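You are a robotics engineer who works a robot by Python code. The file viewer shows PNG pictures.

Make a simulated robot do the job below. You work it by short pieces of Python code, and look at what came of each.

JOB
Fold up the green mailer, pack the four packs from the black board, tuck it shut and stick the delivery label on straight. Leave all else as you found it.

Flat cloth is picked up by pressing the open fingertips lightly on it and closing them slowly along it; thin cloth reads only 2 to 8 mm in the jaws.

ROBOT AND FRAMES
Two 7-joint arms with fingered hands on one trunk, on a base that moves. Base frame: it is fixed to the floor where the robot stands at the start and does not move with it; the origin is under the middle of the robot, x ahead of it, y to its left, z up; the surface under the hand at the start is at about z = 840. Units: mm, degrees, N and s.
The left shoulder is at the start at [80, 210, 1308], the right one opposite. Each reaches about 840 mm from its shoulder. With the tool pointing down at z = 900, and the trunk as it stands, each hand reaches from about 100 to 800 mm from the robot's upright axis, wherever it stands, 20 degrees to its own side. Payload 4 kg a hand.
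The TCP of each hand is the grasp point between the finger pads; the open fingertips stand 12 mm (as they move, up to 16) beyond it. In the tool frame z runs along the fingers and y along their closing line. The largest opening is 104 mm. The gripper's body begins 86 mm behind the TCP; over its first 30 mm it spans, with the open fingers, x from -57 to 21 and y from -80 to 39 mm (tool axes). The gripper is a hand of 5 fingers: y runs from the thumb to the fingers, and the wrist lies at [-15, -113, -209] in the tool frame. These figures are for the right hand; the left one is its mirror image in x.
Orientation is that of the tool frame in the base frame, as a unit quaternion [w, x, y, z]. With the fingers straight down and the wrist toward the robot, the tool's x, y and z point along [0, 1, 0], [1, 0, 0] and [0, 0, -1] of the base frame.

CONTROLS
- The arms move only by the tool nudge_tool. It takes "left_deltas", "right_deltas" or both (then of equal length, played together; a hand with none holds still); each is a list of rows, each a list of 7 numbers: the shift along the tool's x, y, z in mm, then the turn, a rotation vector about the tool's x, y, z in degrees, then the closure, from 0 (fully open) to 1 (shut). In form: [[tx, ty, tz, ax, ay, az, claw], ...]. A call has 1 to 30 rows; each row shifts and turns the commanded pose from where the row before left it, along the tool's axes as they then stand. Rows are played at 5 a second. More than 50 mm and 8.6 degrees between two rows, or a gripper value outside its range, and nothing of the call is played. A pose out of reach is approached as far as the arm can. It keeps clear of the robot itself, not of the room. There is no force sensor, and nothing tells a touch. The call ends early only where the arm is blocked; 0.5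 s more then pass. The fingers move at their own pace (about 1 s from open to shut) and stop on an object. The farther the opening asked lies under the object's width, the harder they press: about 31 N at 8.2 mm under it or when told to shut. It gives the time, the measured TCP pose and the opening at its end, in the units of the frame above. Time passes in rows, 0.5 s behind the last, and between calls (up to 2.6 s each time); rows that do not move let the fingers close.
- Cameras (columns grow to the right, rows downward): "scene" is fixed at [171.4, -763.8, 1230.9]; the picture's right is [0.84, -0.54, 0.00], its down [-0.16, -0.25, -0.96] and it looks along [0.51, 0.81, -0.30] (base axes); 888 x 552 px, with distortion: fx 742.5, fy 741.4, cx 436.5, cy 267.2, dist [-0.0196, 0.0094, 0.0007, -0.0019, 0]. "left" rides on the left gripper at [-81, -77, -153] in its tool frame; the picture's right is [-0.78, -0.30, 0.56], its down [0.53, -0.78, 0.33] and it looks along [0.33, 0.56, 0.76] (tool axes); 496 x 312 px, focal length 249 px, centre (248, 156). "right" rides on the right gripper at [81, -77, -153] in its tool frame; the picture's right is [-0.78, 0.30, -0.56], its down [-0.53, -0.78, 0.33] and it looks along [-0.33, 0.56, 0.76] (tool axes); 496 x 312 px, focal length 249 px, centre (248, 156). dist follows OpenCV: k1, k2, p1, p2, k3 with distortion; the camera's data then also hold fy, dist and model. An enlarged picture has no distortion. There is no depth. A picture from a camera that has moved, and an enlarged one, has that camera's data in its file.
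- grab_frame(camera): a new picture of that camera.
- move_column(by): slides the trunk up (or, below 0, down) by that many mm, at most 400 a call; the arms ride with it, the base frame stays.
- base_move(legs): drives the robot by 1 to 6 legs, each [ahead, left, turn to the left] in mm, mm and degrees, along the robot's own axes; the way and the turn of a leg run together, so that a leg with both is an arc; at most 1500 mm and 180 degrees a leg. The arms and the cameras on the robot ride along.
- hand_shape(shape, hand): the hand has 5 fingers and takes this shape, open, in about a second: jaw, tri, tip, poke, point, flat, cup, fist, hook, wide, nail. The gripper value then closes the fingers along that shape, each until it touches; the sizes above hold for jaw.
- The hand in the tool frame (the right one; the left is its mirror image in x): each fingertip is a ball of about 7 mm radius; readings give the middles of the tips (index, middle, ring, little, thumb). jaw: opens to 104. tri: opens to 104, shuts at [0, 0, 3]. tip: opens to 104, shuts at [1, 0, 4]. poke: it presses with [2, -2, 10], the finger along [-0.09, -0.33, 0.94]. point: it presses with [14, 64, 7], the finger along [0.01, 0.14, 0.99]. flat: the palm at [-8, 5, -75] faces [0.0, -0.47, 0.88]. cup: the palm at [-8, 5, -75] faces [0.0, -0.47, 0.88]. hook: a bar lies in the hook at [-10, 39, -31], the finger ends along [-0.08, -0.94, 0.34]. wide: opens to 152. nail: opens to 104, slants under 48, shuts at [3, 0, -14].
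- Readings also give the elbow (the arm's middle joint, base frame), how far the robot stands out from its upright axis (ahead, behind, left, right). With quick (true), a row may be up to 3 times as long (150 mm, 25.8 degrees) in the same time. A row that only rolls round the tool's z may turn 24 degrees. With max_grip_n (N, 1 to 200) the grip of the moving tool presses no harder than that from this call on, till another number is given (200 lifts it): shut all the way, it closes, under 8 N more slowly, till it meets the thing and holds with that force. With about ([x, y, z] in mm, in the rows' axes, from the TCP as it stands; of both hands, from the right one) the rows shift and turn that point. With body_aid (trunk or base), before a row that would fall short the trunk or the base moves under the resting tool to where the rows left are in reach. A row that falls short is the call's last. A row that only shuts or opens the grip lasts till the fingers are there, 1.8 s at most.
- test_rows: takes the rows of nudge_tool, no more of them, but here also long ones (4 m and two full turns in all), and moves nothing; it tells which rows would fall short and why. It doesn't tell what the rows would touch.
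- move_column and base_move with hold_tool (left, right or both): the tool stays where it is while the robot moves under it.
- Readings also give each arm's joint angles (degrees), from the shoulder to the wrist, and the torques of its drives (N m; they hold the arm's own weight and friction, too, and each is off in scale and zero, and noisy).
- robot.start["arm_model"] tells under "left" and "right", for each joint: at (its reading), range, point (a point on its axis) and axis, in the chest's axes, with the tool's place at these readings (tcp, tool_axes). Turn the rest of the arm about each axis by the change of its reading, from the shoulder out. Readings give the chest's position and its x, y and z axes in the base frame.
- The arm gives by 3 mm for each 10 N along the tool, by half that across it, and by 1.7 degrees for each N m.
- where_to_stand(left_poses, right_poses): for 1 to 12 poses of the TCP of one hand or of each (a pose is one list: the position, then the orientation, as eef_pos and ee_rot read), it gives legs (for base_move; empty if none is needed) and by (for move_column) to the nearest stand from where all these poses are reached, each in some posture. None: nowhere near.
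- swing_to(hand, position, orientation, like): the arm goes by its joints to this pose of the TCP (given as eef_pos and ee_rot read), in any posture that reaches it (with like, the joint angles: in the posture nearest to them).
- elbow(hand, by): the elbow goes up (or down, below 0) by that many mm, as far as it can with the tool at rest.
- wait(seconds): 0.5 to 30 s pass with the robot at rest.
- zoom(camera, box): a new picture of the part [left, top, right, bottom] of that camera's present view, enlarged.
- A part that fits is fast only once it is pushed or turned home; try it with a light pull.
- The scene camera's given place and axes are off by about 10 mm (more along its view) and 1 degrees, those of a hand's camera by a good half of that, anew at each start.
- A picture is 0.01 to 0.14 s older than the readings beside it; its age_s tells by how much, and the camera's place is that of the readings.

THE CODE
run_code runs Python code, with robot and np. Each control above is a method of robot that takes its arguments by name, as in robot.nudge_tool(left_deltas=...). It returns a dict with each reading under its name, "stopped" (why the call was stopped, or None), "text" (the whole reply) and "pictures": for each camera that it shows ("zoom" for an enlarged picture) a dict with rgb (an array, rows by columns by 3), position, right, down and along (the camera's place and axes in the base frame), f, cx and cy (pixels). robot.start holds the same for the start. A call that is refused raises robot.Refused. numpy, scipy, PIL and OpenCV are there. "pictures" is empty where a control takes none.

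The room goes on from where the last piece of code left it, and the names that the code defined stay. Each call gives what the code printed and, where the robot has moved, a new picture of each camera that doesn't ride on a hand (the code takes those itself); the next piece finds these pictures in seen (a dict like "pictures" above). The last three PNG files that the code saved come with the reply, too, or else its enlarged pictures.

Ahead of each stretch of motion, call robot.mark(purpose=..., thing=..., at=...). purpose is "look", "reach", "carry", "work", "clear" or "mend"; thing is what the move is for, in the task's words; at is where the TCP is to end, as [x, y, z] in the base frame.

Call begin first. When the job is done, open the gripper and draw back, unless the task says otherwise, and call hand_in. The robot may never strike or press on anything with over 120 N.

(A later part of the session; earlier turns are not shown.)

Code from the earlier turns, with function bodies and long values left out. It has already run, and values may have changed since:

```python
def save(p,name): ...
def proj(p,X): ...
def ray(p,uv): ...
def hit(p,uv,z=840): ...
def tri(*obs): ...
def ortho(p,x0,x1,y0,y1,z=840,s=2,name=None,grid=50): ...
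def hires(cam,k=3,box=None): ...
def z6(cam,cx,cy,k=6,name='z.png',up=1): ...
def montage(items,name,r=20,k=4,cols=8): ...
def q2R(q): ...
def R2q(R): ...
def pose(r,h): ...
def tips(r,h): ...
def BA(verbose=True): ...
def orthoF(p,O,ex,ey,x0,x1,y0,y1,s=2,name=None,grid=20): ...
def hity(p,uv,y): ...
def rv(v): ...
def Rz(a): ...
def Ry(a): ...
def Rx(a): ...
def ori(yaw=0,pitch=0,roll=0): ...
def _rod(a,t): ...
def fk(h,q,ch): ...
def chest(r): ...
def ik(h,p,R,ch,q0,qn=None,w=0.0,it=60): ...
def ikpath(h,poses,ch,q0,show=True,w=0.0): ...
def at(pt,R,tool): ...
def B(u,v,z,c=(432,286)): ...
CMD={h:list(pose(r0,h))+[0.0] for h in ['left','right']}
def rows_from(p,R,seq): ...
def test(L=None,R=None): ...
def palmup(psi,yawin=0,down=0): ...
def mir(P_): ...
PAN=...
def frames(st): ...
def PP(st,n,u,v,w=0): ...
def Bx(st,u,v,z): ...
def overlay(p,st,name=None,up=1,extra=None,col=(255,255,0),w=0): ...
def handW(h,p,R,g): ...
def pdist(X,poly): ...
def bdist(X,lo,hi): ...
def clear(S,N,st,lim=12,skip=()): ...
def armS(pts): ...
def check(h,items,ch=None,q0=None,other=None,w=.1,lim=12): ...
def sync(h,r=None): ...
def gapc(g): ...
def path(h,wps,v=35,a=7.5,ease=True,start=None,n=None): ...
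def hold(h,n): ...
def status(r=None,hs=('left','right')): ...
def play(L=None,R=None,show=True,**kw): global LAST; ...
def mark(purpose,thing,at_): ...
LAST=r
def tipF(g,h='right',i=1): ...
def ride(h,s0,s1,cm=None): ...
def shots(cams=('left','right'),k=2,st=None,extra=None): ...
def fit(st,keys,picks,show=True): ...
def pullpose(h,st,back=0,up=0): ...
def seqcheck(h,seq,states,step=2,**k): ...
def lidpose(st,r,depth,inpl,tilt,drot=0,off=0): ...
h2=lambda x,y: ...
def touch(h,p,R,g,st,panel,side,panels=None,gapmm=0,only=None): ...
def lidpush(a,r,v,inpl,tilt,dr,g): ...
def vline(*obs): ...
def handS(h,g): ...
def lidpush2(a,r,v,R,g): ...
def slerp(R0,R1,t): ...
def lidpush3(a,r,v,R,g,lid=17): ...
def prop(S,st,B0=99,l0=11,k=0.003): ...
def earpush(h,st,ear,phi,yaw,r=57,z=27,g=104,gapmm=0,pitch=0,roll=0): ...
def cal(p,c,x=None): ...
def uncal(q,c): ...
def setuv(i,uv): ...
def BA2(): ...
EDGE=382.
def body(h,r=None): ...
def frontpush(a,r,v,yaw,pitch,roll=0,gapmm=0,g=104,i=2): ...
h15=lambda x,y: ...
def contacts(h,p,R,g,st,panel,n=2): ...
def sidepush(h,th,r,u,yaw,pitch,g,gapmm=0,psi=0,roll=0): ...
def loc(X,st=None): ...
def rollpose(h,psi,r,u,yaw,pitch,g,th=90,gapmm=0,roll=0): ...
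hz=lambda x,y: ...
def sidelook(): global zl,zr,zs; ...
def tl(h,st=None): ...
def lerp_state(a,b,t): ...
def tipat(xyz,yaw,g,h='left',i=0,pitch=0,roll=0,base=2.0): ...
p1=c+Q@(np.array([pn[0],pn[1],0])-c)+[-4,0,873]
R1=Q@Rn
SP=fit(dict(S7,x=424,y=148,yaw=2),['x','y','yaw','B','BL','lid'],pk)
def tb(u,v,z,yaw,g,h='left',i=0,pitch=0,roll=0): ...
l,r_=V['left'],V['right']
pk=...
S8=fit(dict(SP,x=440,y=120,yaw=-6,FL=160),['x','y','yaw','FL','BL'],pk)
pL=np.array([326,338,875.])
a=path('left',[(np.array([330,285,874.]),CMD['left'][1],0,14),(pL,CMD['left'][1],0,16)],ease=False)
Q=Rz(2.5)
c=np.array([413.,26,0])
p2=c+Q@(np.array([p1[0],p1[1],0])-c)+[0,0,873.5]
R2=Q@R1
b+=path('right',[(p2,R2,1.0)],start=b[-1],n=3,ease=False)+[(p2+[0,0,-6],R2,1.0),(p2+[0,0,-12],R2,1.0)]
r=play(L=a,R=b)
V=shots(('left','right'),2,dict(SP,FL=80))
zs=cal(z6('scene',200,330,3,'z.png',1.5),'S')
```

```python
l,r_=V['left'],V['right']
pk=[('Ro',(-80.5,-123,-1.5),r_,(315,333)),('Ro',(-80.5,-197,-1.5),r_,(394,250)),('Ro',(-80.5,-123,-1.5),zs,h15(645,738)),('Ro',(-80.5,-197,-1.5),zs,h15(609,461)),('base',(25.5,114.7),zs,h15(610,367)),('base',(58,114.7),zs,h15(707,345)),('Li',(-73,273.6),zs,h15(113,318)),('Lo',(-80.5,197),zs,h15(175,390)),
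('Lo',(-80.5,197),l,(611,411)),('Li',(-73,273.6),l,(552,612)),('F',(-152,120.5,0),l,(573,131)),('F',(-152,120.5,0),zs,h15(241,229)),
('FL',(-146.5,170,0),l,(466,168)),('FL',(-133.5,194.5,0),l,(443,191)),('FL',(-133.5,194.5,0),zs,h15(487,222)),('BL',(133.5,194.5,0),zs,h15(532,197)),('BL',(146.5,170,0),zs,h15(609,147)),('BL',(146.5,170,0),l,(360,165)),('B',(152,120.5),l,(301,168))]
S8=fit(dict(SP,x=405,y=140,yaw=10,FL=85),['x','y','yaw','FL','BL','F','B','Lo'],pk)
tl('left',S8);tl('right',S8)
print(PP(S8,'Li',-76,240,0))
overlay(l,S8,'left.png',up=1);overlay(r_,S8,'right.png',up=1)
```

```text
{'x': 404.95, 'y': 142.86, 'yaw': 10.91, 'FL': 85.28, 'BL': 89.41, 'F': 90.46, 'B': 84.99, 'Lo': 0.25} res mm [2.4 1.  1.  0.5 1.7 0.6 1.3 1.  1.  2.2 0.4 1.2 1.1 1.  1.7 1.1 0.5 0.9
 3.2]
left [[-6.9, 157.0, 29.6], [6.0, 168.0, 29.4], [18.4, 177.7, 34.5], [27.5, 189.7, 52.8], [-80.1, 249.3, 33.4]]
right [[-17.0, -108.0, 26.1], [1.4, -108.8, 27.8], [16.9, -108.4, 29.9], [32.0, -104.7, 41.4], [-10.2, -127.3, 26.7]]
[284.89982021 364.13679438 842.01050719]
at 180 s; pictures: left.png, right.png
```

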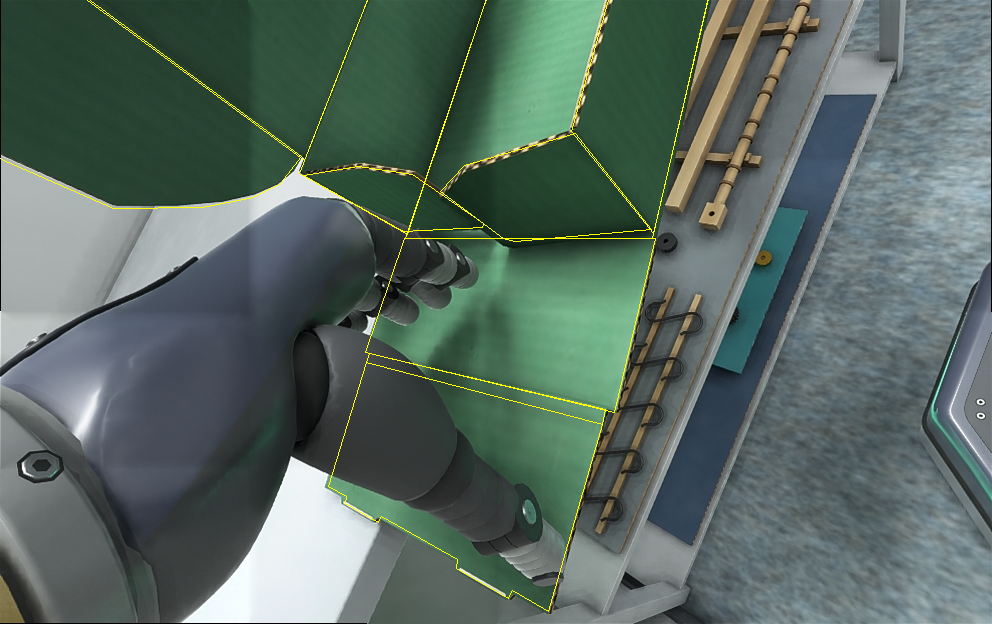

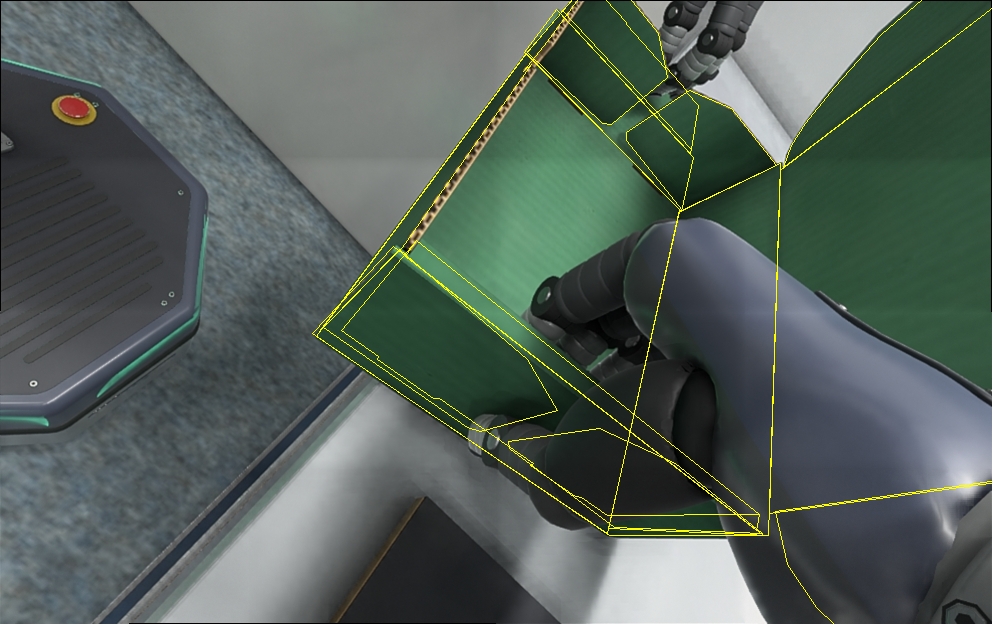

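```python
SP=dict(S8,Lo=0);RB=Rz(SP['yaw'])
G=[sidepush('left',0,108,-61,16,30,104,6)]+[sidepush('left',*x) for x in [(6,108,-61,16,30,104),(22,111,-61,17,30,104),(45,118,-59,24,29,104),(65,124,-50,40,28,96)]]
for k in G: print(k[3]['Lo'],contacts('left',*k,'Li',2))
oth=body('right')
o=check('left',[(f"S{k[3]['Lo']}",*k) for k in G],w=.01,other=oth)
pre=G[0][0]+RB@[-42,0,6];over=pre+RB@[-3,-4,42]
Lw=[tb(-75,200,30,-30,104,pitch=10)+(25,),(over,RB@ori(-18,24),0,22),(pre,G[0][1],0,16),(G[0][0],G[0][1],0,13)]
a=path('left',Lw);print(len(a))
seqcheck('left',a,SP,step=1,w=.01,other=oth,lim=12);
H=[rollpose('left',10,45,-16,52,30,88,th=76),rollpose('left',22,48,-6,70,30,80,th=86),rollpose('left',50,50,2,84,28,72,th=89),rollpose('left',90,50,3,87,24,58),rollpose('left',112,50,3,88,15,52),rollpose('left',135,50,3,89,6,44),rollpose('left',160,50,3,90,1,27),rollpose('left',176,50,3,90,0,13)]
o=check('left',[(str(k[3]['Ls']*2),)+k for k in H],w=.01,other=oth)
```

```text
0 [('ring', [-84.0, 273.0, -11.0], np.float64(6.0)), ('ring', [-84.0, 273.0, -11.0], np.float64(6.0))]
6 [('ring', [-79.0, 274.0, -8.0], np.float64(-0.0)), ('ring', [-74.0, 272.0, -12.0], np.float64(2.6))]
22 [('idx', [-81.0, 247.0, -6.0], np.float64(-0.0)), ('idx', [-76.0, 244.0, -11.0], np.float64(1.2))]
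45 [('idx', [-78.0, 262.0, -9.0], np.float64(-0.0)), ('idx', [-73.0, 257.0, -11.0], np.float64(1.5))]
65 [('idx', [-63.0, 274.0, -10.0], np.float64(0.0)), ('idx', [-60.0, 267.0, -10.0], np.float64(0.5))]
S0       [  47  -28   14   88   86  -61 -111]  el [ -77  161 1023] wr [ 48 402 894] ['Li:ring 6'] other fore-fore 199
S6       [  58  -28   10   94   79  -67 -108]  el [ -54  142 1024] wr [ 48 405 919] ['Li:ring -0'] other fore-fore 169
S22      [  58  -30   11  102   77  -70 -101]  el [ -58  137 1028] wr [ 49 410 959] ['Li:idx -0'] other fore-fore 169
S45      [ 52 -28  14 112  73 -77 -90]  el [ -65  153 1022] wr [  63  425 1014] ['Li:idx -0'] other fore-fore 185
S65      [ 42 -16  17 114  69 -91 -81]  el [-44 206 996] wr [ 114  454 1058] ['Li:idx 0'] other fore-fore 209
15
0        [ 20  -4  13 110  35 -89 -65]  el [ -9 261 981] wr [ 228  415 1083] [] other idx_tip-ring 231
1        [ 23  -9  13 113  38 -87 -65]  el [-33 248 985] wr [ 199  415 1079] [] other upper-fore 235
2        [ 26 -16  15 116  42 -83 -66]  el [-62 230 996] wr [ 162  415 1071] [] other upper-fore 236
3        [ 29 -23  17 118  48 -78 -69]  el [ -86  209 1009] wr [ 128  414 1060] [] other upper-upper 232
4        [ 34 -28  18 118  54 -74 -74]  el [-101  186 1023] wr [  97  412 1047] [] other upper-upper 224
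5        [ 41 -34  18 115  63 -69 -84]  el [-106  156 1039] wr [  61  405 1018] [] other upper-upper 208
6        [ 50 -36  16 108  72 -69 -97]  el [ -89  129 1046] wr [ 30 397 982] ['Li:ring_tip 12'] other fore-upper 182
7        [  57  -35   15  102   75  -72 -105]  el [ -68  120 1042] wr [ 17 394 953] [] other fore-upper 162
8        [  62  -33   15   96   78  -74 -111]  el [ -52  121 1036] wr [ 11 393 926] [] other fore-upper 153
9        [  64  -31   14   91   79  -75 -115]  el [ -41  124 1030] wr [  7 393 905] [] other fore-fore 148
10       [  65  -30   14   90   79  -76 -116]  el [ -38  127 1028] wr [  9 395 899] [] other fore-fore 147
11       [  65  -29   13   89   79  -74 -115]  el [ -38  131 1025] wr [ 17 397 897] [] other fore-fore 150
12       [  63  -28   11   89   79  -71 -114]  el [ -40  136 1023] wr [ 30 399 895] [] other fore-fore 155
13       [  62  -27    9   88   79  -69 -113]  el [ -42  141 1021] wr [ 42 401 895] ['Li:ring 10'] other fore-fore 160
14       [  61  -27    9   88   79  -67 -112]  el [ -44  144 1019] wr [ 48 402 894] ['Li:ring 6'] other fore-fore 163
10.0     [ 30  -7  21 108  70 -96 -79]  el [-14 247 982] wr [ 173  468 1065] ['Li:idx_tip -0', 'handle:fore 27'] other idx_tip-mid 226
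22.0     [  27    7   16   98   68 -107  -80]  el [ 46 283 978] wr [ 253  478 1076] ['Li:idx_tip -0', 'handle:fore 17'] other idx_tip-mid 193
50.0     [  22   16   12   88   65 -111  -84]  el [ 88 299 985] wr [ 324  461 1076] ['Li:idx_tip 0'] other idx_tip-mid 160
90.0     [  18   16   10   86   60 -107  -86]  el [ 88 295 984] wr [ 345  429 1062] ['FL:th_tip 1', 'Lo:th_tip 3', 'Ls:th 9', 'Li:mid_tip 0'] other mid_tip-ring 134
112.0    [  16   16    6   88   52 -106  -84]  el [ 90 295 985] wr [ 355  403 1076] ['FL:th_tip -2', 'Lo:th_tip 1', 'Ls:th 7', 'Li:mid_tip 0'] other mid-ring 132
135.0    [  15   17    1   89   44 -105  -83]  el [ 93 297 985] wr [ 364  379 1086] ['FL:th_tip -0', 'Lo:th_tip 2', 'Ls:th 7', 'Li:mid_tip -0'] other ring-ring 129
160.0    [  16   17   -1   88   40 -104  -83]  el [ 93 298 986] wr [ 368  370 1083] ['FL:th_tip -1', 'BL:th_tip 11', 'Lo:th_tip 2', 'Ls:th 8', 'Li:mid_tip 0'] other ring-ring 134
176.0    [  16   17   -2   88   39 -104  -84]  el [ 92 299 985] wr [ 368  372 1080] ['FL:th_tip -2', 'BL:mid_tip 8', 'Lo:th_tip 1', 'Ls:th 10', 'Li:mid_tip 0'] other ring-ring 144
at 180 s; pictures: none, as the robot has not moved
```

```python
b=path('left',[(k[0],k[1],gapc(k[2])) for k in G[1:]],v=28,start=a[-1])
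t=robot.test_rows(left_deltas=rows_from(CMD['left'][0],CMD['left'][1],a+b));print(t['text'][:500])
print(robot.start['arm_model']['left']['range'])
```

```text
every row is in reach
left fingertips at the last pose, as now bent (base frame): [[323.0, 312.0, 952.0], [331.0, 327.0, 951.0], [338.0, 342.0, 954.0], [336.0, 361.0, 969.0], [234.0, 368.0, 898.0]]
[[-107.0, 107.0], [-66.0, 124.0], [-147.0, 147.0], [2.0, 147.0], [-164.0, 164.0], [-115.0, 115.0], [-172.0, 172.0]]
at 180 s; pictures: scene
```

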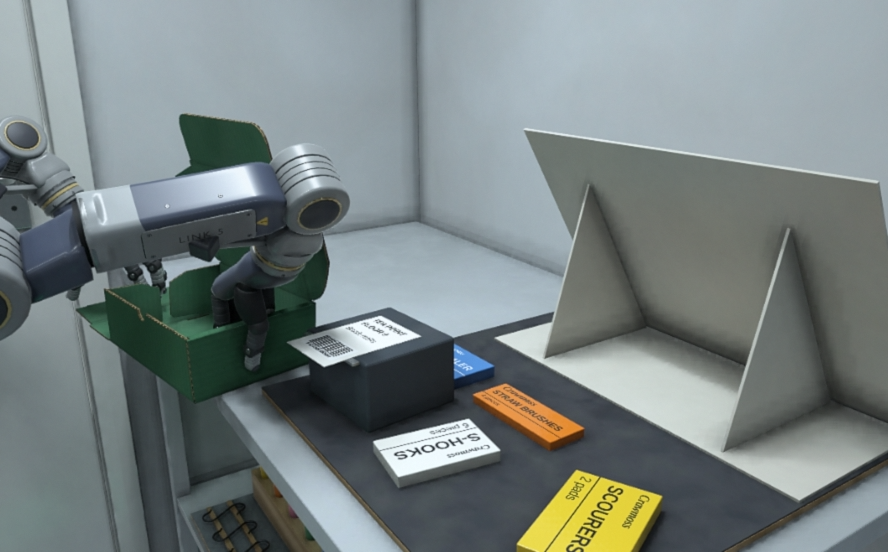

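```python
G[0]=sidepush('left',0,102,-59,16,30,104,7);G[1]=sidepush('left',6,103,-59,16,30,104);G[2]=sidepush('left',22,108,-59,17,30,104)
pre=G[0][0]+RB@[-42,0,6];over=pre+RB@[-3,-4,42]
Lw=[tb(-75,198,30,-30,104,pitch=10)+(27,),(over,RB@ori(-18,24),0,24),(pre,G[0][1],0,17),(G[0][0],G[0][1],0,14)]
a=path('left',Lw)
o=seqcheck('left',a[4:],SP,step=1,w=.01,lim=9)
mark('reach','left side wall of the green mailer',G[0][0])
r=play(L=a)
V=shots(('left',),2,SP);zs=cal(z6('scene',150,320,3,'z.png',1.5),'S');overlay(zs,SP,'z.png',up=1)
```

```text
0        [ 32 -32  19 117  57 -70 -75]  el [-115  182 1032] wr [  84  407 1037] [] 
1        [ 44 -36  16 112  68 -67 -90]  el [-106  143 1046] wr [  48  397 1000] [] 
2        [  54  -36   15  105   74  -69 -102]  el [ -81  121 1047] wr [ 24 389 962] [] 
3        [  60  -34   14   98   77  -72 -109]  el [ -60  118 1041] wr [ 16 388 933] [] 
4        [  64  -32   13   92   79  -74 -115]  el [ -45  121 1034] wr [ 11 387 907] [] 
5        [  65  -31   13   90   79  -75 -117]  el [ -39  124 1030] wr [ 11 389 896] [] 
6        [  65  -30   12   89   79  -73 -116]  el [ -39  128 1027] wr [ 18 391 894] [] 
7        [  64  -29   10   88   79  -70 -115]  el [ -40  133 1024] wr [ 32 393 892] [] 
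8        [  62  -28    8   88   79  -68 -114]  el [ -42  139 1022] wr [ 45 395 891] [] 
9        [  61  -27    7   88   80  -66 -113]  el [ -44  142 1021] wr [ 52 396 891] ['Li:ring 7'] 
rows 14 t 183.1 chest [-49.8, 70.4, 1278.4] 
left pos [251.6 360.3 765.2] err [-0.7 -3.  -1.3] rot err [-0.3 -0.  -0.2] gap 99.4 q [13.6, -34.6, 22.4, 87.6, 108.0, -41.8, -115.7] el [-146.3, 228.6, 1042.1]
   tips [[-5.5, 58.3, 3.8], [11.5, 58.5, 4.6], [27.4, 59.2, 0.1], [42.7, 56.1, -17.7], [-0.1, -59.4, 0.4]] tq [-0.89, -3.22, 0.75, 6.63, 0.74, -0.6, 0.06]
at 183 s; pictures: scene, left.png, z.png
```

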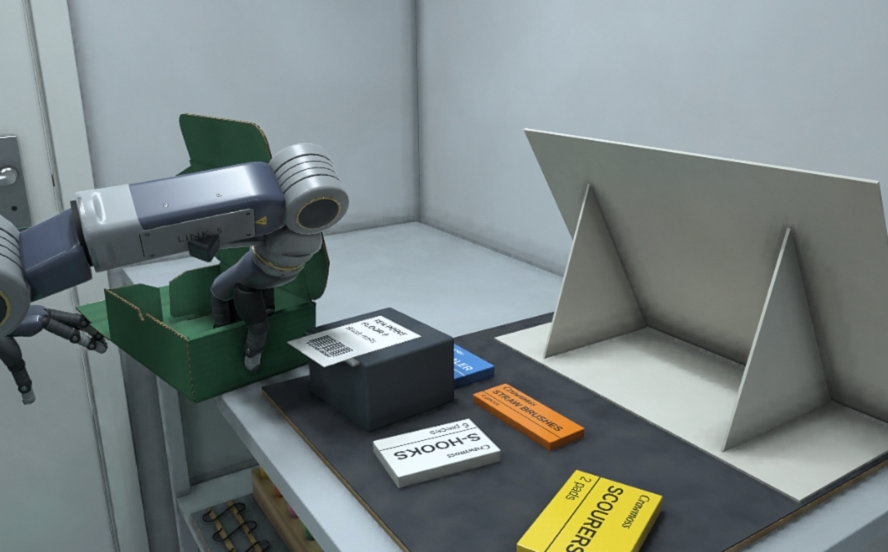

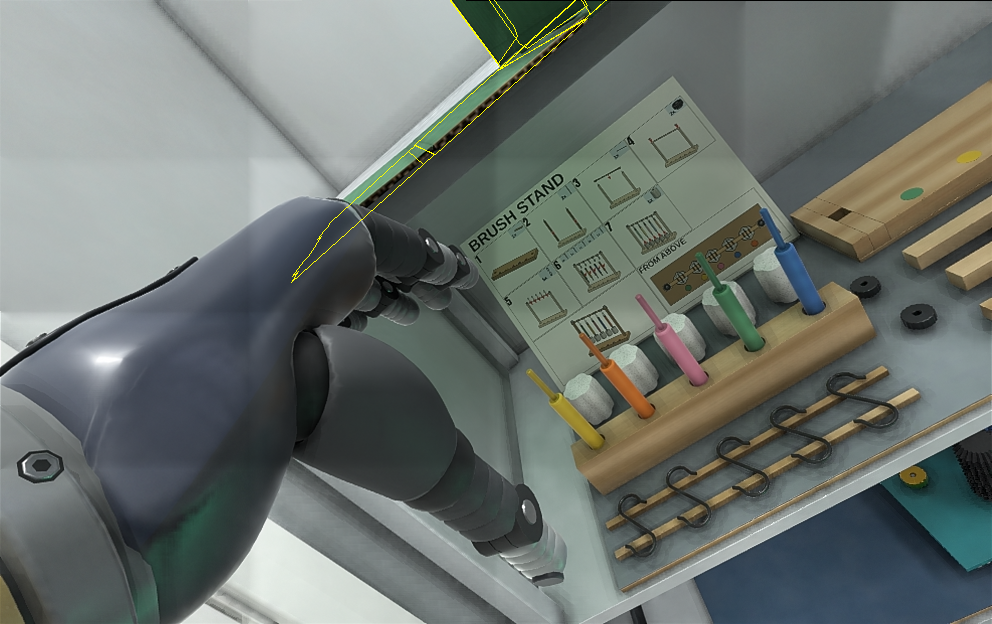

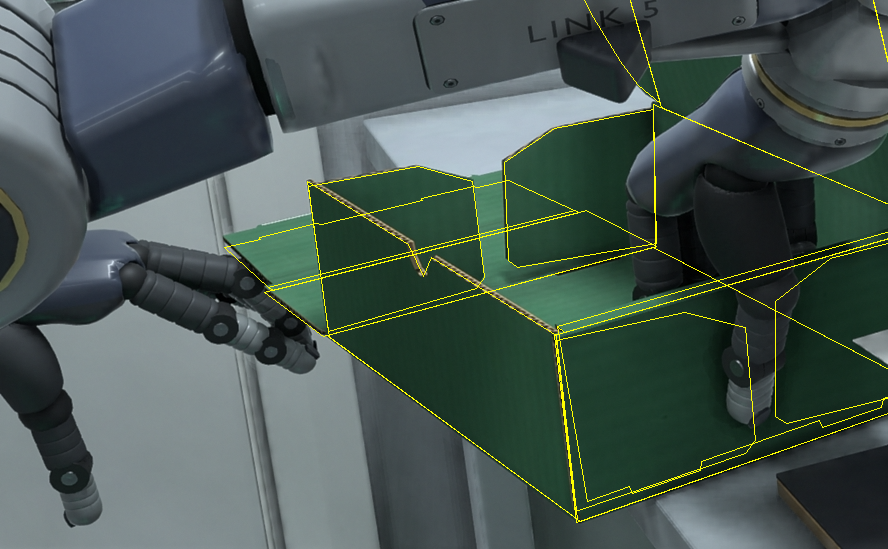

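```python
mark('work','left side wall of the green mailer',G[4][0])
r=play(L=path('left',[(k[0],k[1],gapc(k[2])) for k in G[1:5]],v=28))
st=dict(SP,Lo=61,Ls=5,Li=5)
V=shots(('left','right'),2,st);zs=cal(z6('scene',150,290,3,'z.png',1.5),'S');overlay(zs,st,'z.png',up=1)
```

```text
rows 9 t 185.4 chest [-49.7, 70.6, 1277.6] 
left pos [277.1 344.5 925.9] err [-2.8 -0.2 -0.8] rot err [0.  0.  0.3] gap 93.8 q [-19.4, -39.7, 50.7, 114.6, 91.3, -56.6, -75.9] el [-163.9, 332.9, 1053.6]
   tips [[-5.6, 54.9, 3.3], [11.3, 54.1, 3.9], [27.8, 55.5, 0.1], [41.7, 52.2, -15.9], [0.2, -56.0, 2.2]] tq [-1.04, -3.31, 1.06, 6.81, 1.25, 0.27, -0.03]
at 185 s; pictures: scene, left.png, right.png, z.png
```

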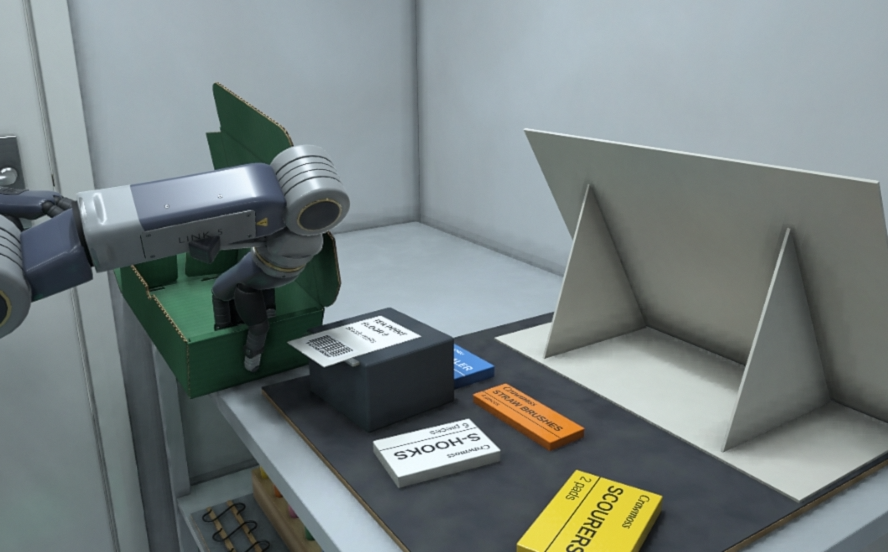

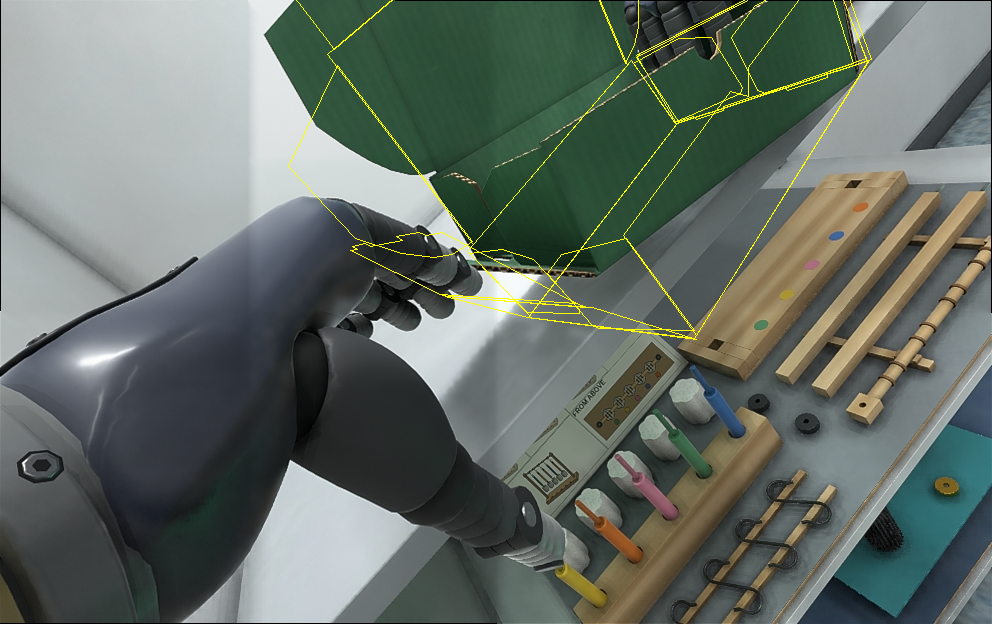

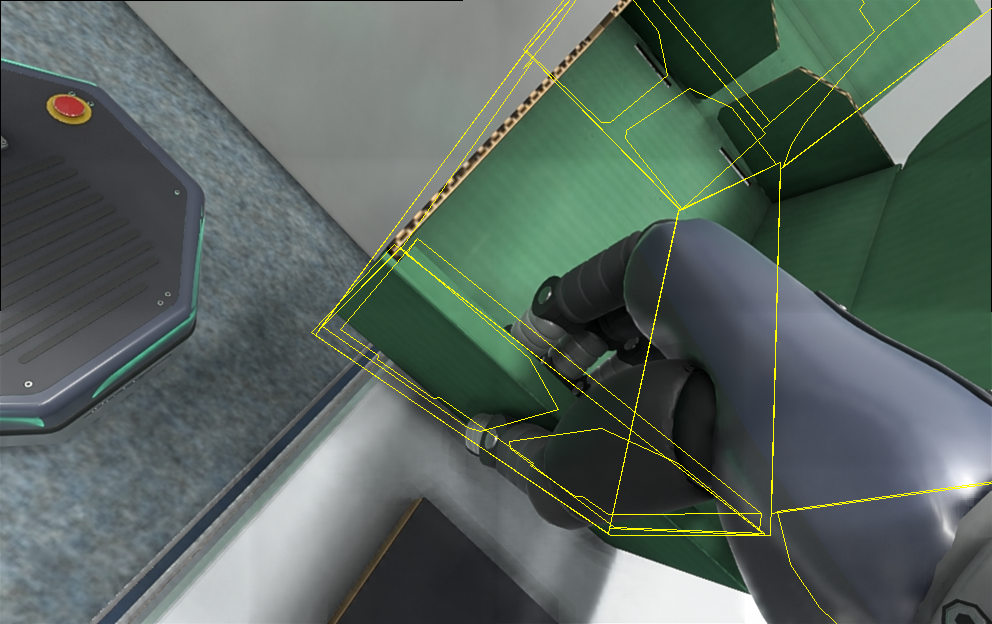

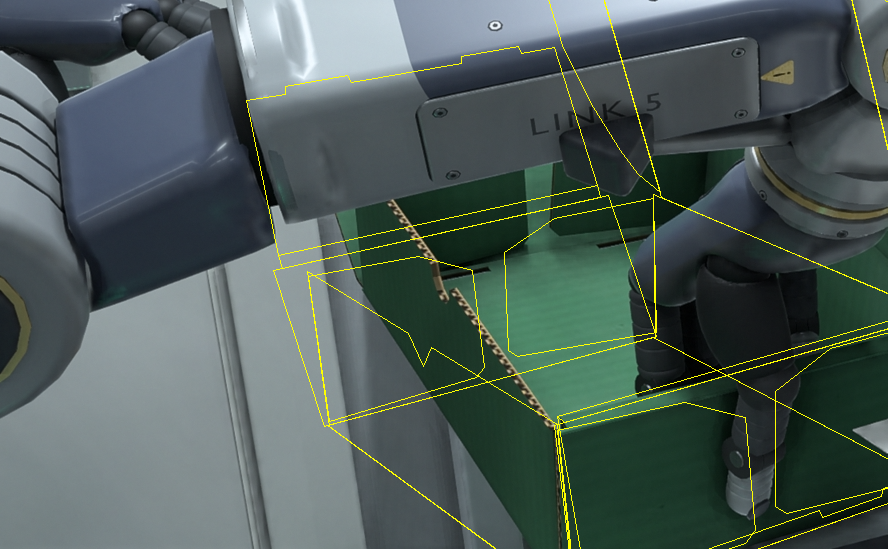

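```python
def frames(st):
    R=Rz(st['yaw']);t=np.array([st['x'],st['y'],st.get('z',841.5)])
    if st.get('tilt',0):
        Q=Rx(st['tilt']);c=np.array([0,-124.,-1.5]);t=t+R@(c-Q@c);R=R@Q
    if st.get('saw',0):
        Q=Ry(-st['saw']);c=np.array([EDGE,0,840]);R=Q@R;t=c+Q@(t-c)
    T={'base':(R,t)}
    for n,(par,hp,ax,poly) in PAN.items():
        if par:
            Rp,tp=T[par];Q=rv(np.array([ax[0],ax[1],0.])*st.get(n,0));c=np.array([hp[0],hp[1],0.])
            T[n]=(Rp@Q,tp+Rp@(c-Q@c))
    return T
l,r_=V['left'],V['right']
pk=[('Ro',(-80.5,-123,-1.5),r_,(337,310)),('Ro',(-80.5,-197,-1.5),r_,(381,258)),('base',(-58,114.7),r_,(636,45)),('base',(-25.5,114.7),r_,(669,86)),('base',(25.5,114.7),r_,(720,150)),('base',(58,114.7),r_,(747,186)),('B',(152,120.5),r_,(897,164)),('B',(152,120.5),l,(430,177)),('Lo',(-80.5,123,0),l,(598,273)),('Ro',(-80.5,-123,-1.5),l,(857,76)),('F',(-152,-11),zs,(455,291)),('BL',(133.5,194.5,0),r_,(802,69)),('FL',(-133.5,194.5,0),r_,(779,50)),('Li',(73,273.6),r_,(980,11)),('Lo',(80.5,197),r_,(868,110))]
S9=fit(dict(SP,x=425,y=145,yaw=2,tilt=13,Lo=25,Ls=3,Li=3),['x','y','yaw','tilt','Lo','Li','BL','FL'],pk)
p,R=pose(LAST,'left')[:2];print(contacts('left',p,R,95,S9,'Li',4));tl('right',S9)
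overlay(l,S9,'left.png',up=1);overlay(r_,S9,'right.png',up=1)
zl=cal(z6('left',235,130,3,'z.png',2),'L')
```

```text
{'x': 417.68, 'y': 151.97, 'yaw': 5.37, 'tilt': 12.98, 'Lo': 38.58, 'Li': 1.56, 'BL': 90.5, 'FL': 85.04} res mm [0.5 1.7 0.6 0.7 1.8 2.9 3.8 2.6 1.7 4.2 3.7 1.4 1.8 1.3 6.6]
[('idx', [-88.0, 203.0, -10.0], np.float64(6.4)), ('idx_tip', [-84.0, 197.0, -11.0], np.float64(6.7)), ('idx', [-91.0, 210.0, -8.0], np.float64(8.6)), ('idx', [-95.0, 216.0, -7.0], np.float64(11.4))]
right [[-19.1, -117.1, 24.7], [-1.2, -117.1, 26.5], [15.5, -116.1, 29.3], [29.3, -109.1, 40.2], [-11.7, -135.9, 25.4]]
at 185 s; pictures: left.png, right.png, z.png
```

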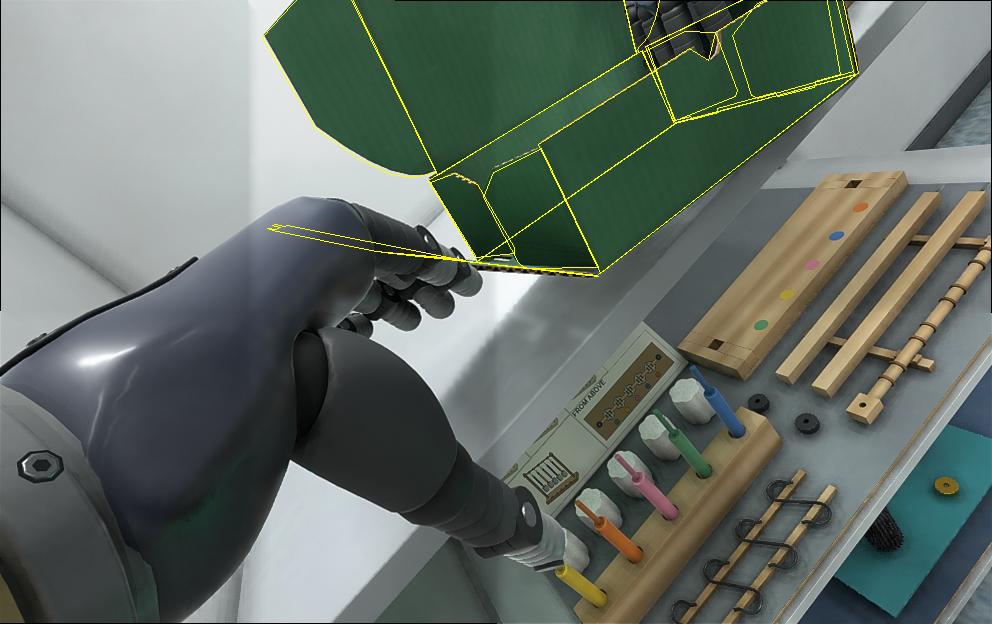

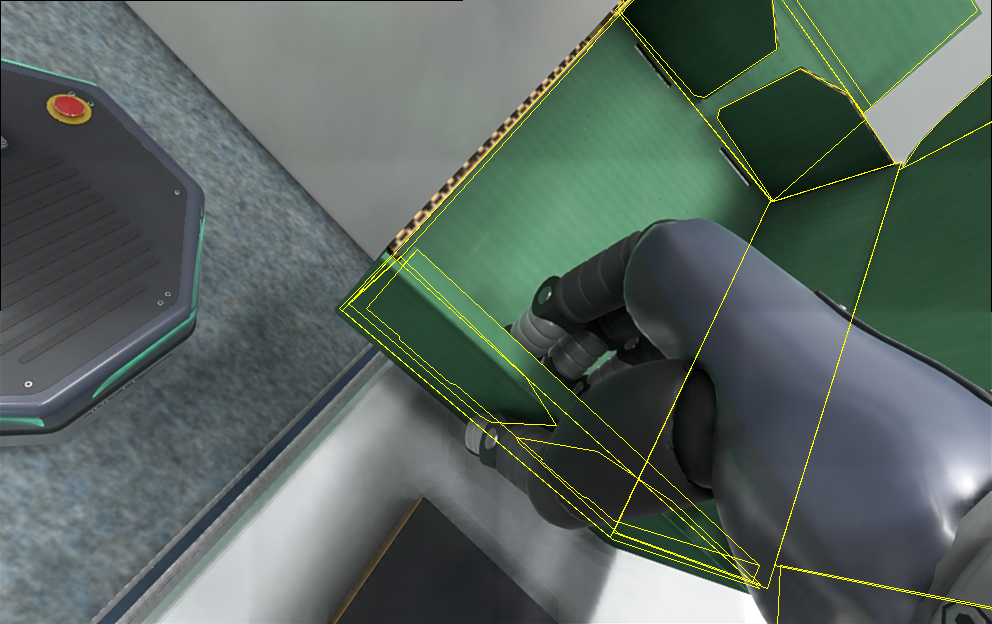

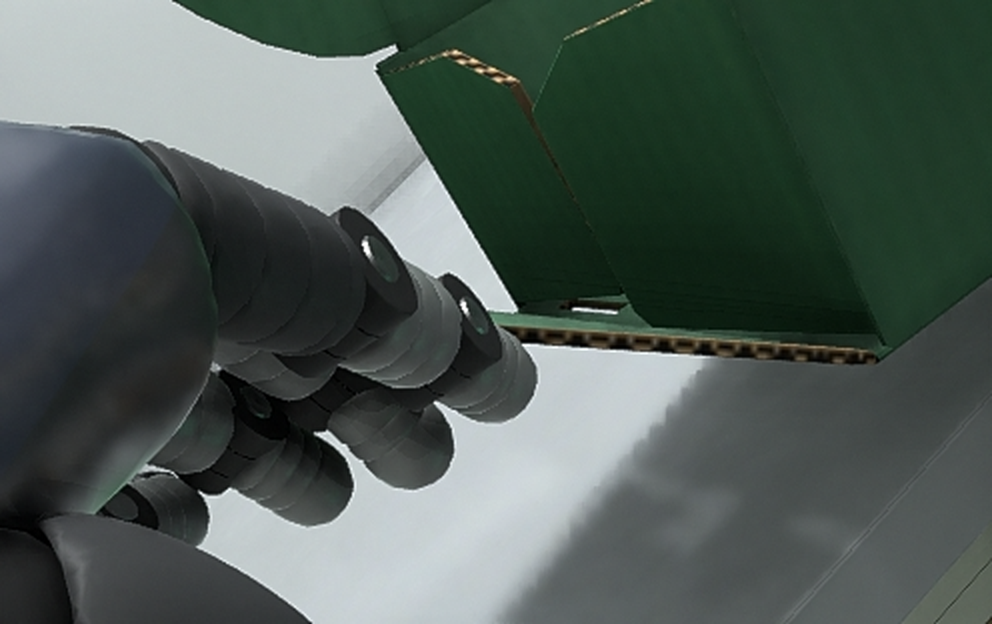

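```python
SP=dict(S9,tilt=0,y=148.5,Lo=0,Ls=0,Li=0);RB=Rz(SP['yaw'])
D=[sidepush('left',48,104,-72,27,29,100),sidepush('left',28,104,-67,17,30,104),sidepush('left',6,103,-62,14,30,104)]
print(CMD['left'][0],[k[0].round(0) for k in D])
for k in D: print(k[3]['Lo'],contacts('left',*k,'Li',2))
a=path('left',[(k[0],k[1],gapc(k[2])) for k in D],v=20)
o=check('left',[(f"S{k[3]['Lo']}",*k) for k in D],w=.01)
mark('mend','green mailer',D[-1][0])
r=play(L=a)
st=dict(SP,Lo=10)
V=shots(('left','right'),2,st);zs=cal(z6('scene',190,330,3,'z.png',1.5),'S')
```

```text
[279.87977011 344.728085   926.66620309] [array([281., 367., 887.]), array([280., 381., 849.]), array([283., 384., 797.])]
48 [('idx', [-81.0, 238.0, -7.0], np.float64(-0.0)), ('idx', [-76.0, 233.0, -9.0], np.float64(0.2))]
28 [('idx', [-77.0, 235.0, -9.0], np.float64(-0.0)), ('idx', [-82.0, 238.0, -5.0], np.float64(0.1))]
6 [('ring', [-76.0, 267.0, -9.0], np.float64(-0.0)), ('ring', [-82.0, 268.0, -5.0], np.float64(0.1))]
S48      [ 33 -20  24 107  74 -78 -86]  el [ -69  206 1003] wr [ 100  455 1015] ['Li:idx -0'] 
S28      [ 47 -24  14 102  75 -70 -94]  el [ -63  177 1010] wr [ 84 436 973] ['Li:idx -0'] 
S6       [  51  -22   10   91   77  -65 -103]  el [ -52  176 1007] wr [ 85 429 921] ['Li:ring -0'] 
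rows 9 t 187.8 chest [-48.9, 72.0, 1279.2] 
left pos [283.  384.3 795.7] err [-0.2  0.3 -1.2] rot err [0.  0.2 0.2] gap 103.0 q [0.3, -32.4, 31.8, 91.5, 101.9, -40.4, -102.9] el [-143.1, 268.7, 1031.8]
   tips [[-5.6, 54.9, 3.3], [10.9, 59.1, 4.0], [28.3, 60.2, 0.7], [43.5, 56.5, -18.7], [-0.3, -58.2, 1.8]] tq [-1.22, -3.31, 1.63, 7.13, 0.63, -0.3, 0.08]
at 188 s; pictures: scene, left.png, right.png, z.png
```

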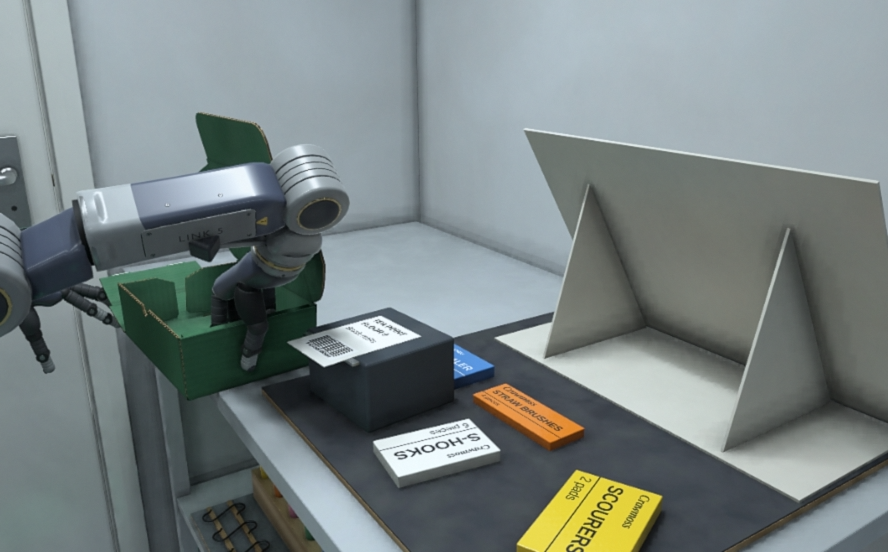

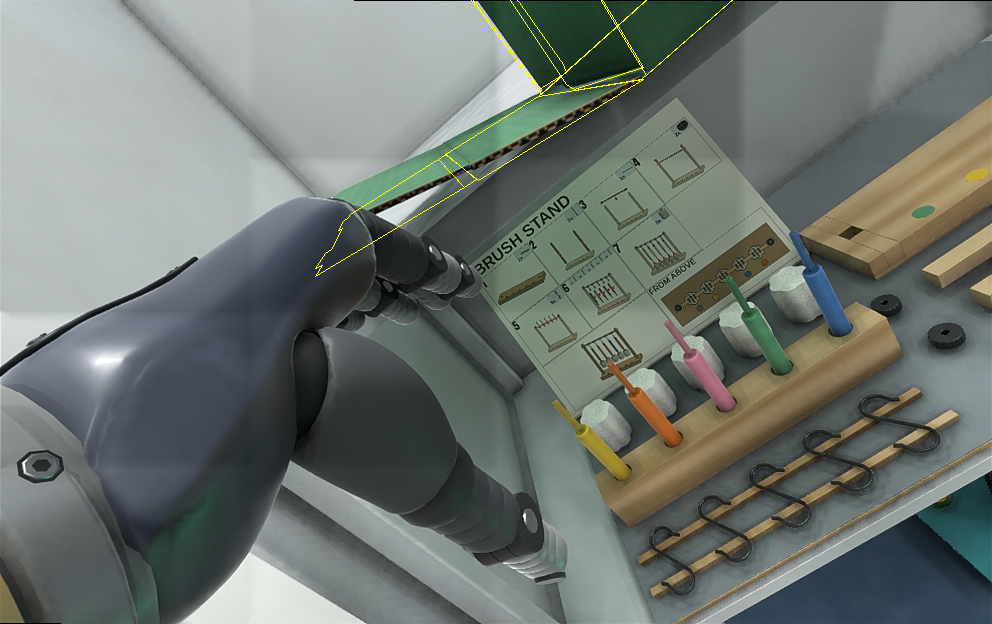

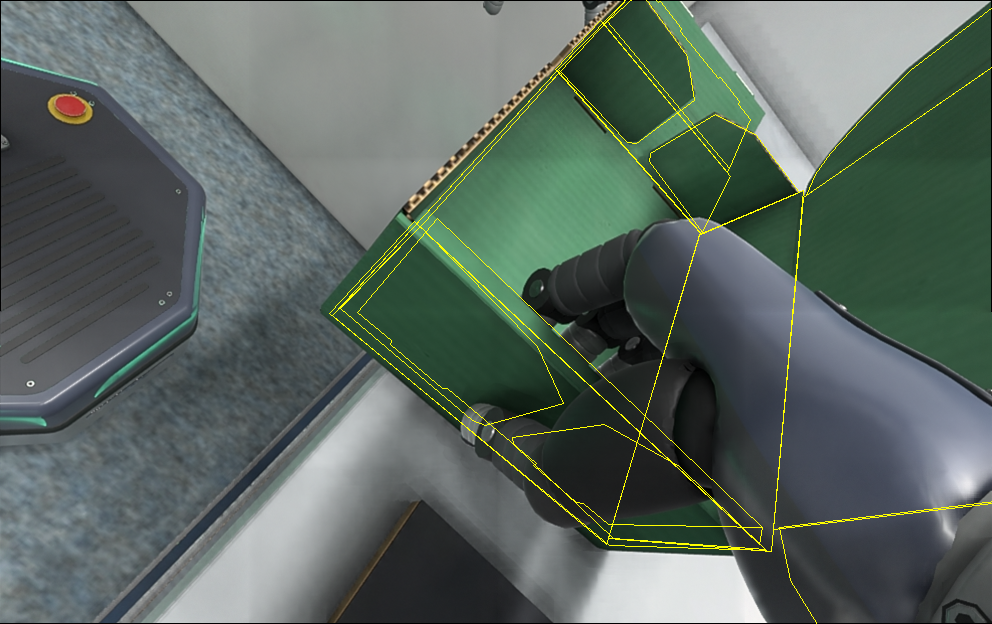

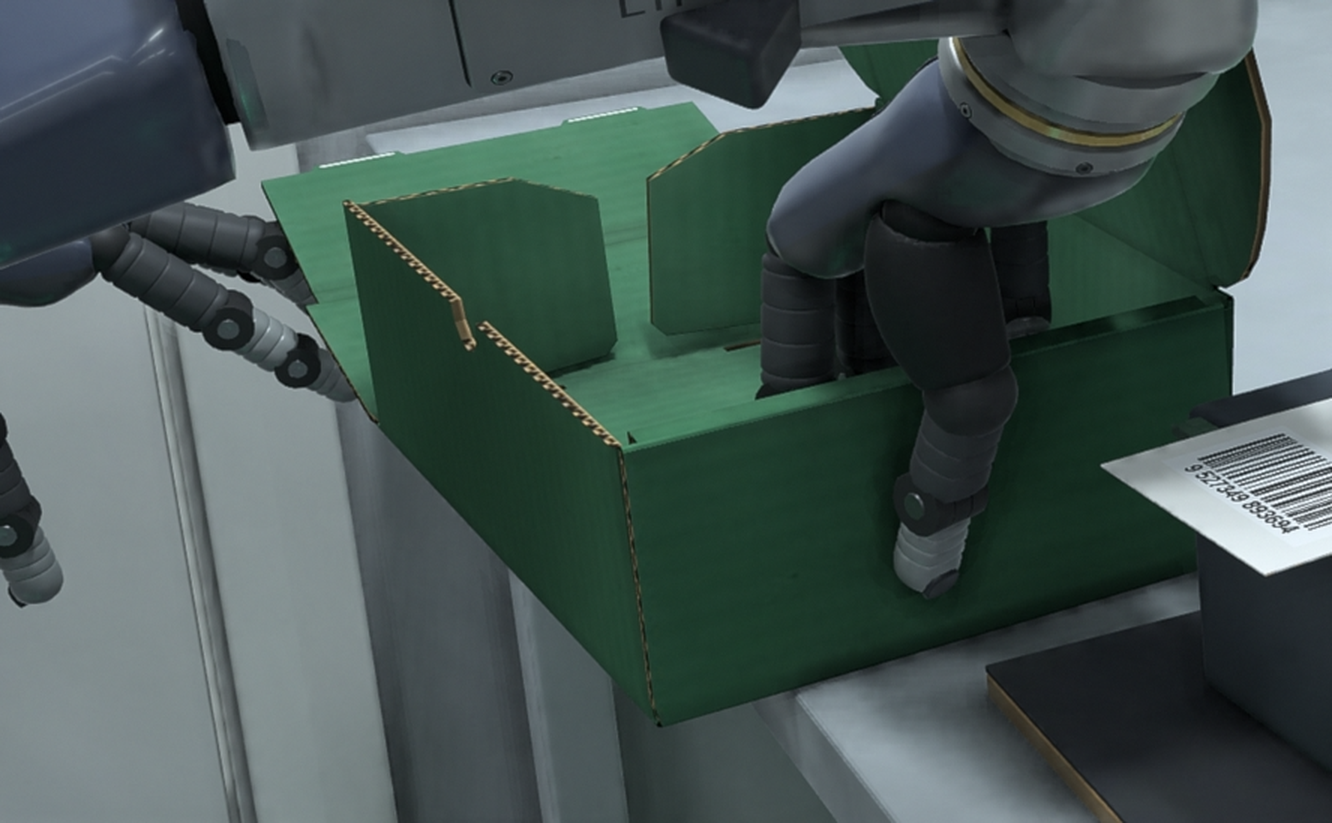

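```python
l,r_=V['left'],V['right']
pk=[('Ro',(-80.5,-123,-1.5),r_,(321,312)),('Ro',(-80.5,-197,-1.5),r_,(398,215)),('Ro',(-80.5,-123,-1.5),zs,h15(659,725)),('Ro',(-80.5,-197,-1.5),zs,h15(623,452)),('base',(25.5,114.7),zs,h15(725,351)),('Li',(-73,273.6),zs,h15(262,182)),('Li',(73,273.6),zs,h15(692,101)),('Lo',(-80.5,197),zs,h15(307,306)),('Lo',(-80.5,123,0),l,(643,78)),('F',(-152,120.5,0),zs,h15(347,203)),('Ro',(80.5,-197,-1.5),zs,h15(1226,305))]
SP=fit(dict(SP,Lo=15),['x','y','yaw','Lo'],pk);RB=Rz(SP['yaw']);tl('right')
RT=RB@ori(90,0);pT=at(Bx(SP,0,-120,76+7+6),RT,tipF(30,'right',1))
pr=np.array(LAST['right_eef_pos'])
pin=at(Bx(SP,2,-99,60),RB@ori(93,0),tipF(30,'right',1))
b=[(pr+[0,0,-3],CMD['right'][1],gapc(16)),(pr+[0,0,1],CMD['right'][1],gapc(30))]
b+=path('right',[(pin,RB@ori(93,0),gapc(30),14),(at(Bx(SP,1,-104,88),RT,tipF(30,'right',1)),RT,gapc(30),14),(pT,RT,gapc(30),8)],start=b[-1])
o=seqcheck('right',b,SP,step=1,w=.01,lim=10)
```

```text
{'x': 415.2, 'y': 147.31, 'yaw': 4.74, 'Lo': 14.97} res mm [1.4 0.7 0.9 0.8 1.1 0.3 0.9 1.6 0.8 1.9 0.5]
right [[-18.8, -111.5, 26.0], [2.5, -110.2, 27.5], [19.7, -110.3, 30.9], [33.6, -103.7, 41.3], [-10.9, -129.5, 27.5]]
0        [ -13   33    9   65   33 -102  -93]  el [ 170 -103 1017] wr [ 463  -78 1076] ['FR:idx_tip 6', 'BR:th_tip 9', 'Ro:th_tip 3', 'Ri:idx_tip 3', 'WR:wrist 2'] 
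1        [  -9   33    1   66   37 -101  -91]  el [ 172 -116 1016] wr [ 463  -78 1080] ['Ro:th_tip 10', 'Ri:idx_tip 9', 'WR:wrist 1'] 
2        [  -8   32    0   67   38 -101  -89]  el [ 171 -120 1016] wr [ 461  -79 1085] ['Ri:idx_tip 10', 'WR:wrist 2'] 
3        [  -7   32    0   70   38 -102  -86]  el [ 169 -121 1014] wr [ 456  -81 1094] ['Ri:idx_tip 10', 'WR:wrist 4'] 
4        [  -7   31    0   73   38 -102  -82]  el [ 167 -121 1014] wr [ 450  -84 1107] ['Ri:idx_tip 9', 'WR:wrist 10'] 
5        [  -7   31    0   75   38 -103  -79]  el [ 167 -122 1013] wr [ 446  -86 1120] ['Ri:idx_tip 8'] 
6        [  -7   32    0   78   39 -105  -76]  el [ 169 -122 1014] wr [ 442  -88 1136] ['Rs:idx_tip 9', 'Ri:mid_tip 8'] 
7        [  -6   32    0   79   39 -106  -75]  el [ 170 -123 1015] wr [ 440  -91 1143] [] 
8        [  -6   32    0   79   39 -106  -76]  el [ 170 -125 1015] wr [ 440  -97 1143] ['Rs:mid_tip 7', 'Ri:mid_tip 8'] 
9        [  -5   32    0   80   39 -107  -77]  el [ 170 -127 1015] wr [ 440 -104 1144] ['Ro:mid_tip 9', 'Rs:mid_tip 6', 'Ri:mid_tip 7'] 
10       [  -4   32    0   80   39 -107  -77]  el [ 170 -128 1014] wr [ 440 -107 1144] ['Ro:mid_tip 8', 'Rs:mid_tip 6', 'Ri:mid_tip 7']
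at 188 s; pictures: none, as the robot has not moved
```

```python
mark('reach','top of the right side wall of the green mailer',pT)
r=play(R=b)
V=shots(('right',),2,SP);zs=cal(z6('scene',225,325,4,'z.png',1.5),'S')
zr=cal(z6('right',250,160,2.5,'z2.png',2),'R');tl('right')
```

```text
rows 11 t 190.4 chest [-47.7, 69.5, 1277.1] 
right pos [415.6   5.4 934.8] err [-0.4  0.5  0.3] rot err [ 0.1  0.1 -0. ] gap 29.6 q [-32.3, 37.7, 42.8, 81.0, 13.5, -115.4, -92.4] el [170.6, -37.4, 1031.9]
   tips [[5.7, 22.3, 3.8], [-11.2, 21.4, 3.4], [-27.1, 21.7, 0.6], [-41.8, 24.3, -11.3], [-0.5, -22.8, 3.2]] tq [0.85, 10.45, -1.59, 4.16, 0.8, -0.04, -0.1]
right [[-17.0, -119.1, 89.6], [-0.1, -120.1, 89.9], [15.8, -119.8, 92.7], [30.5, -117.2, 104.6], [-10.8, -164.3, 90.1]]
at 190 s; pictures: scene, right.png, z.png, z2.png
```

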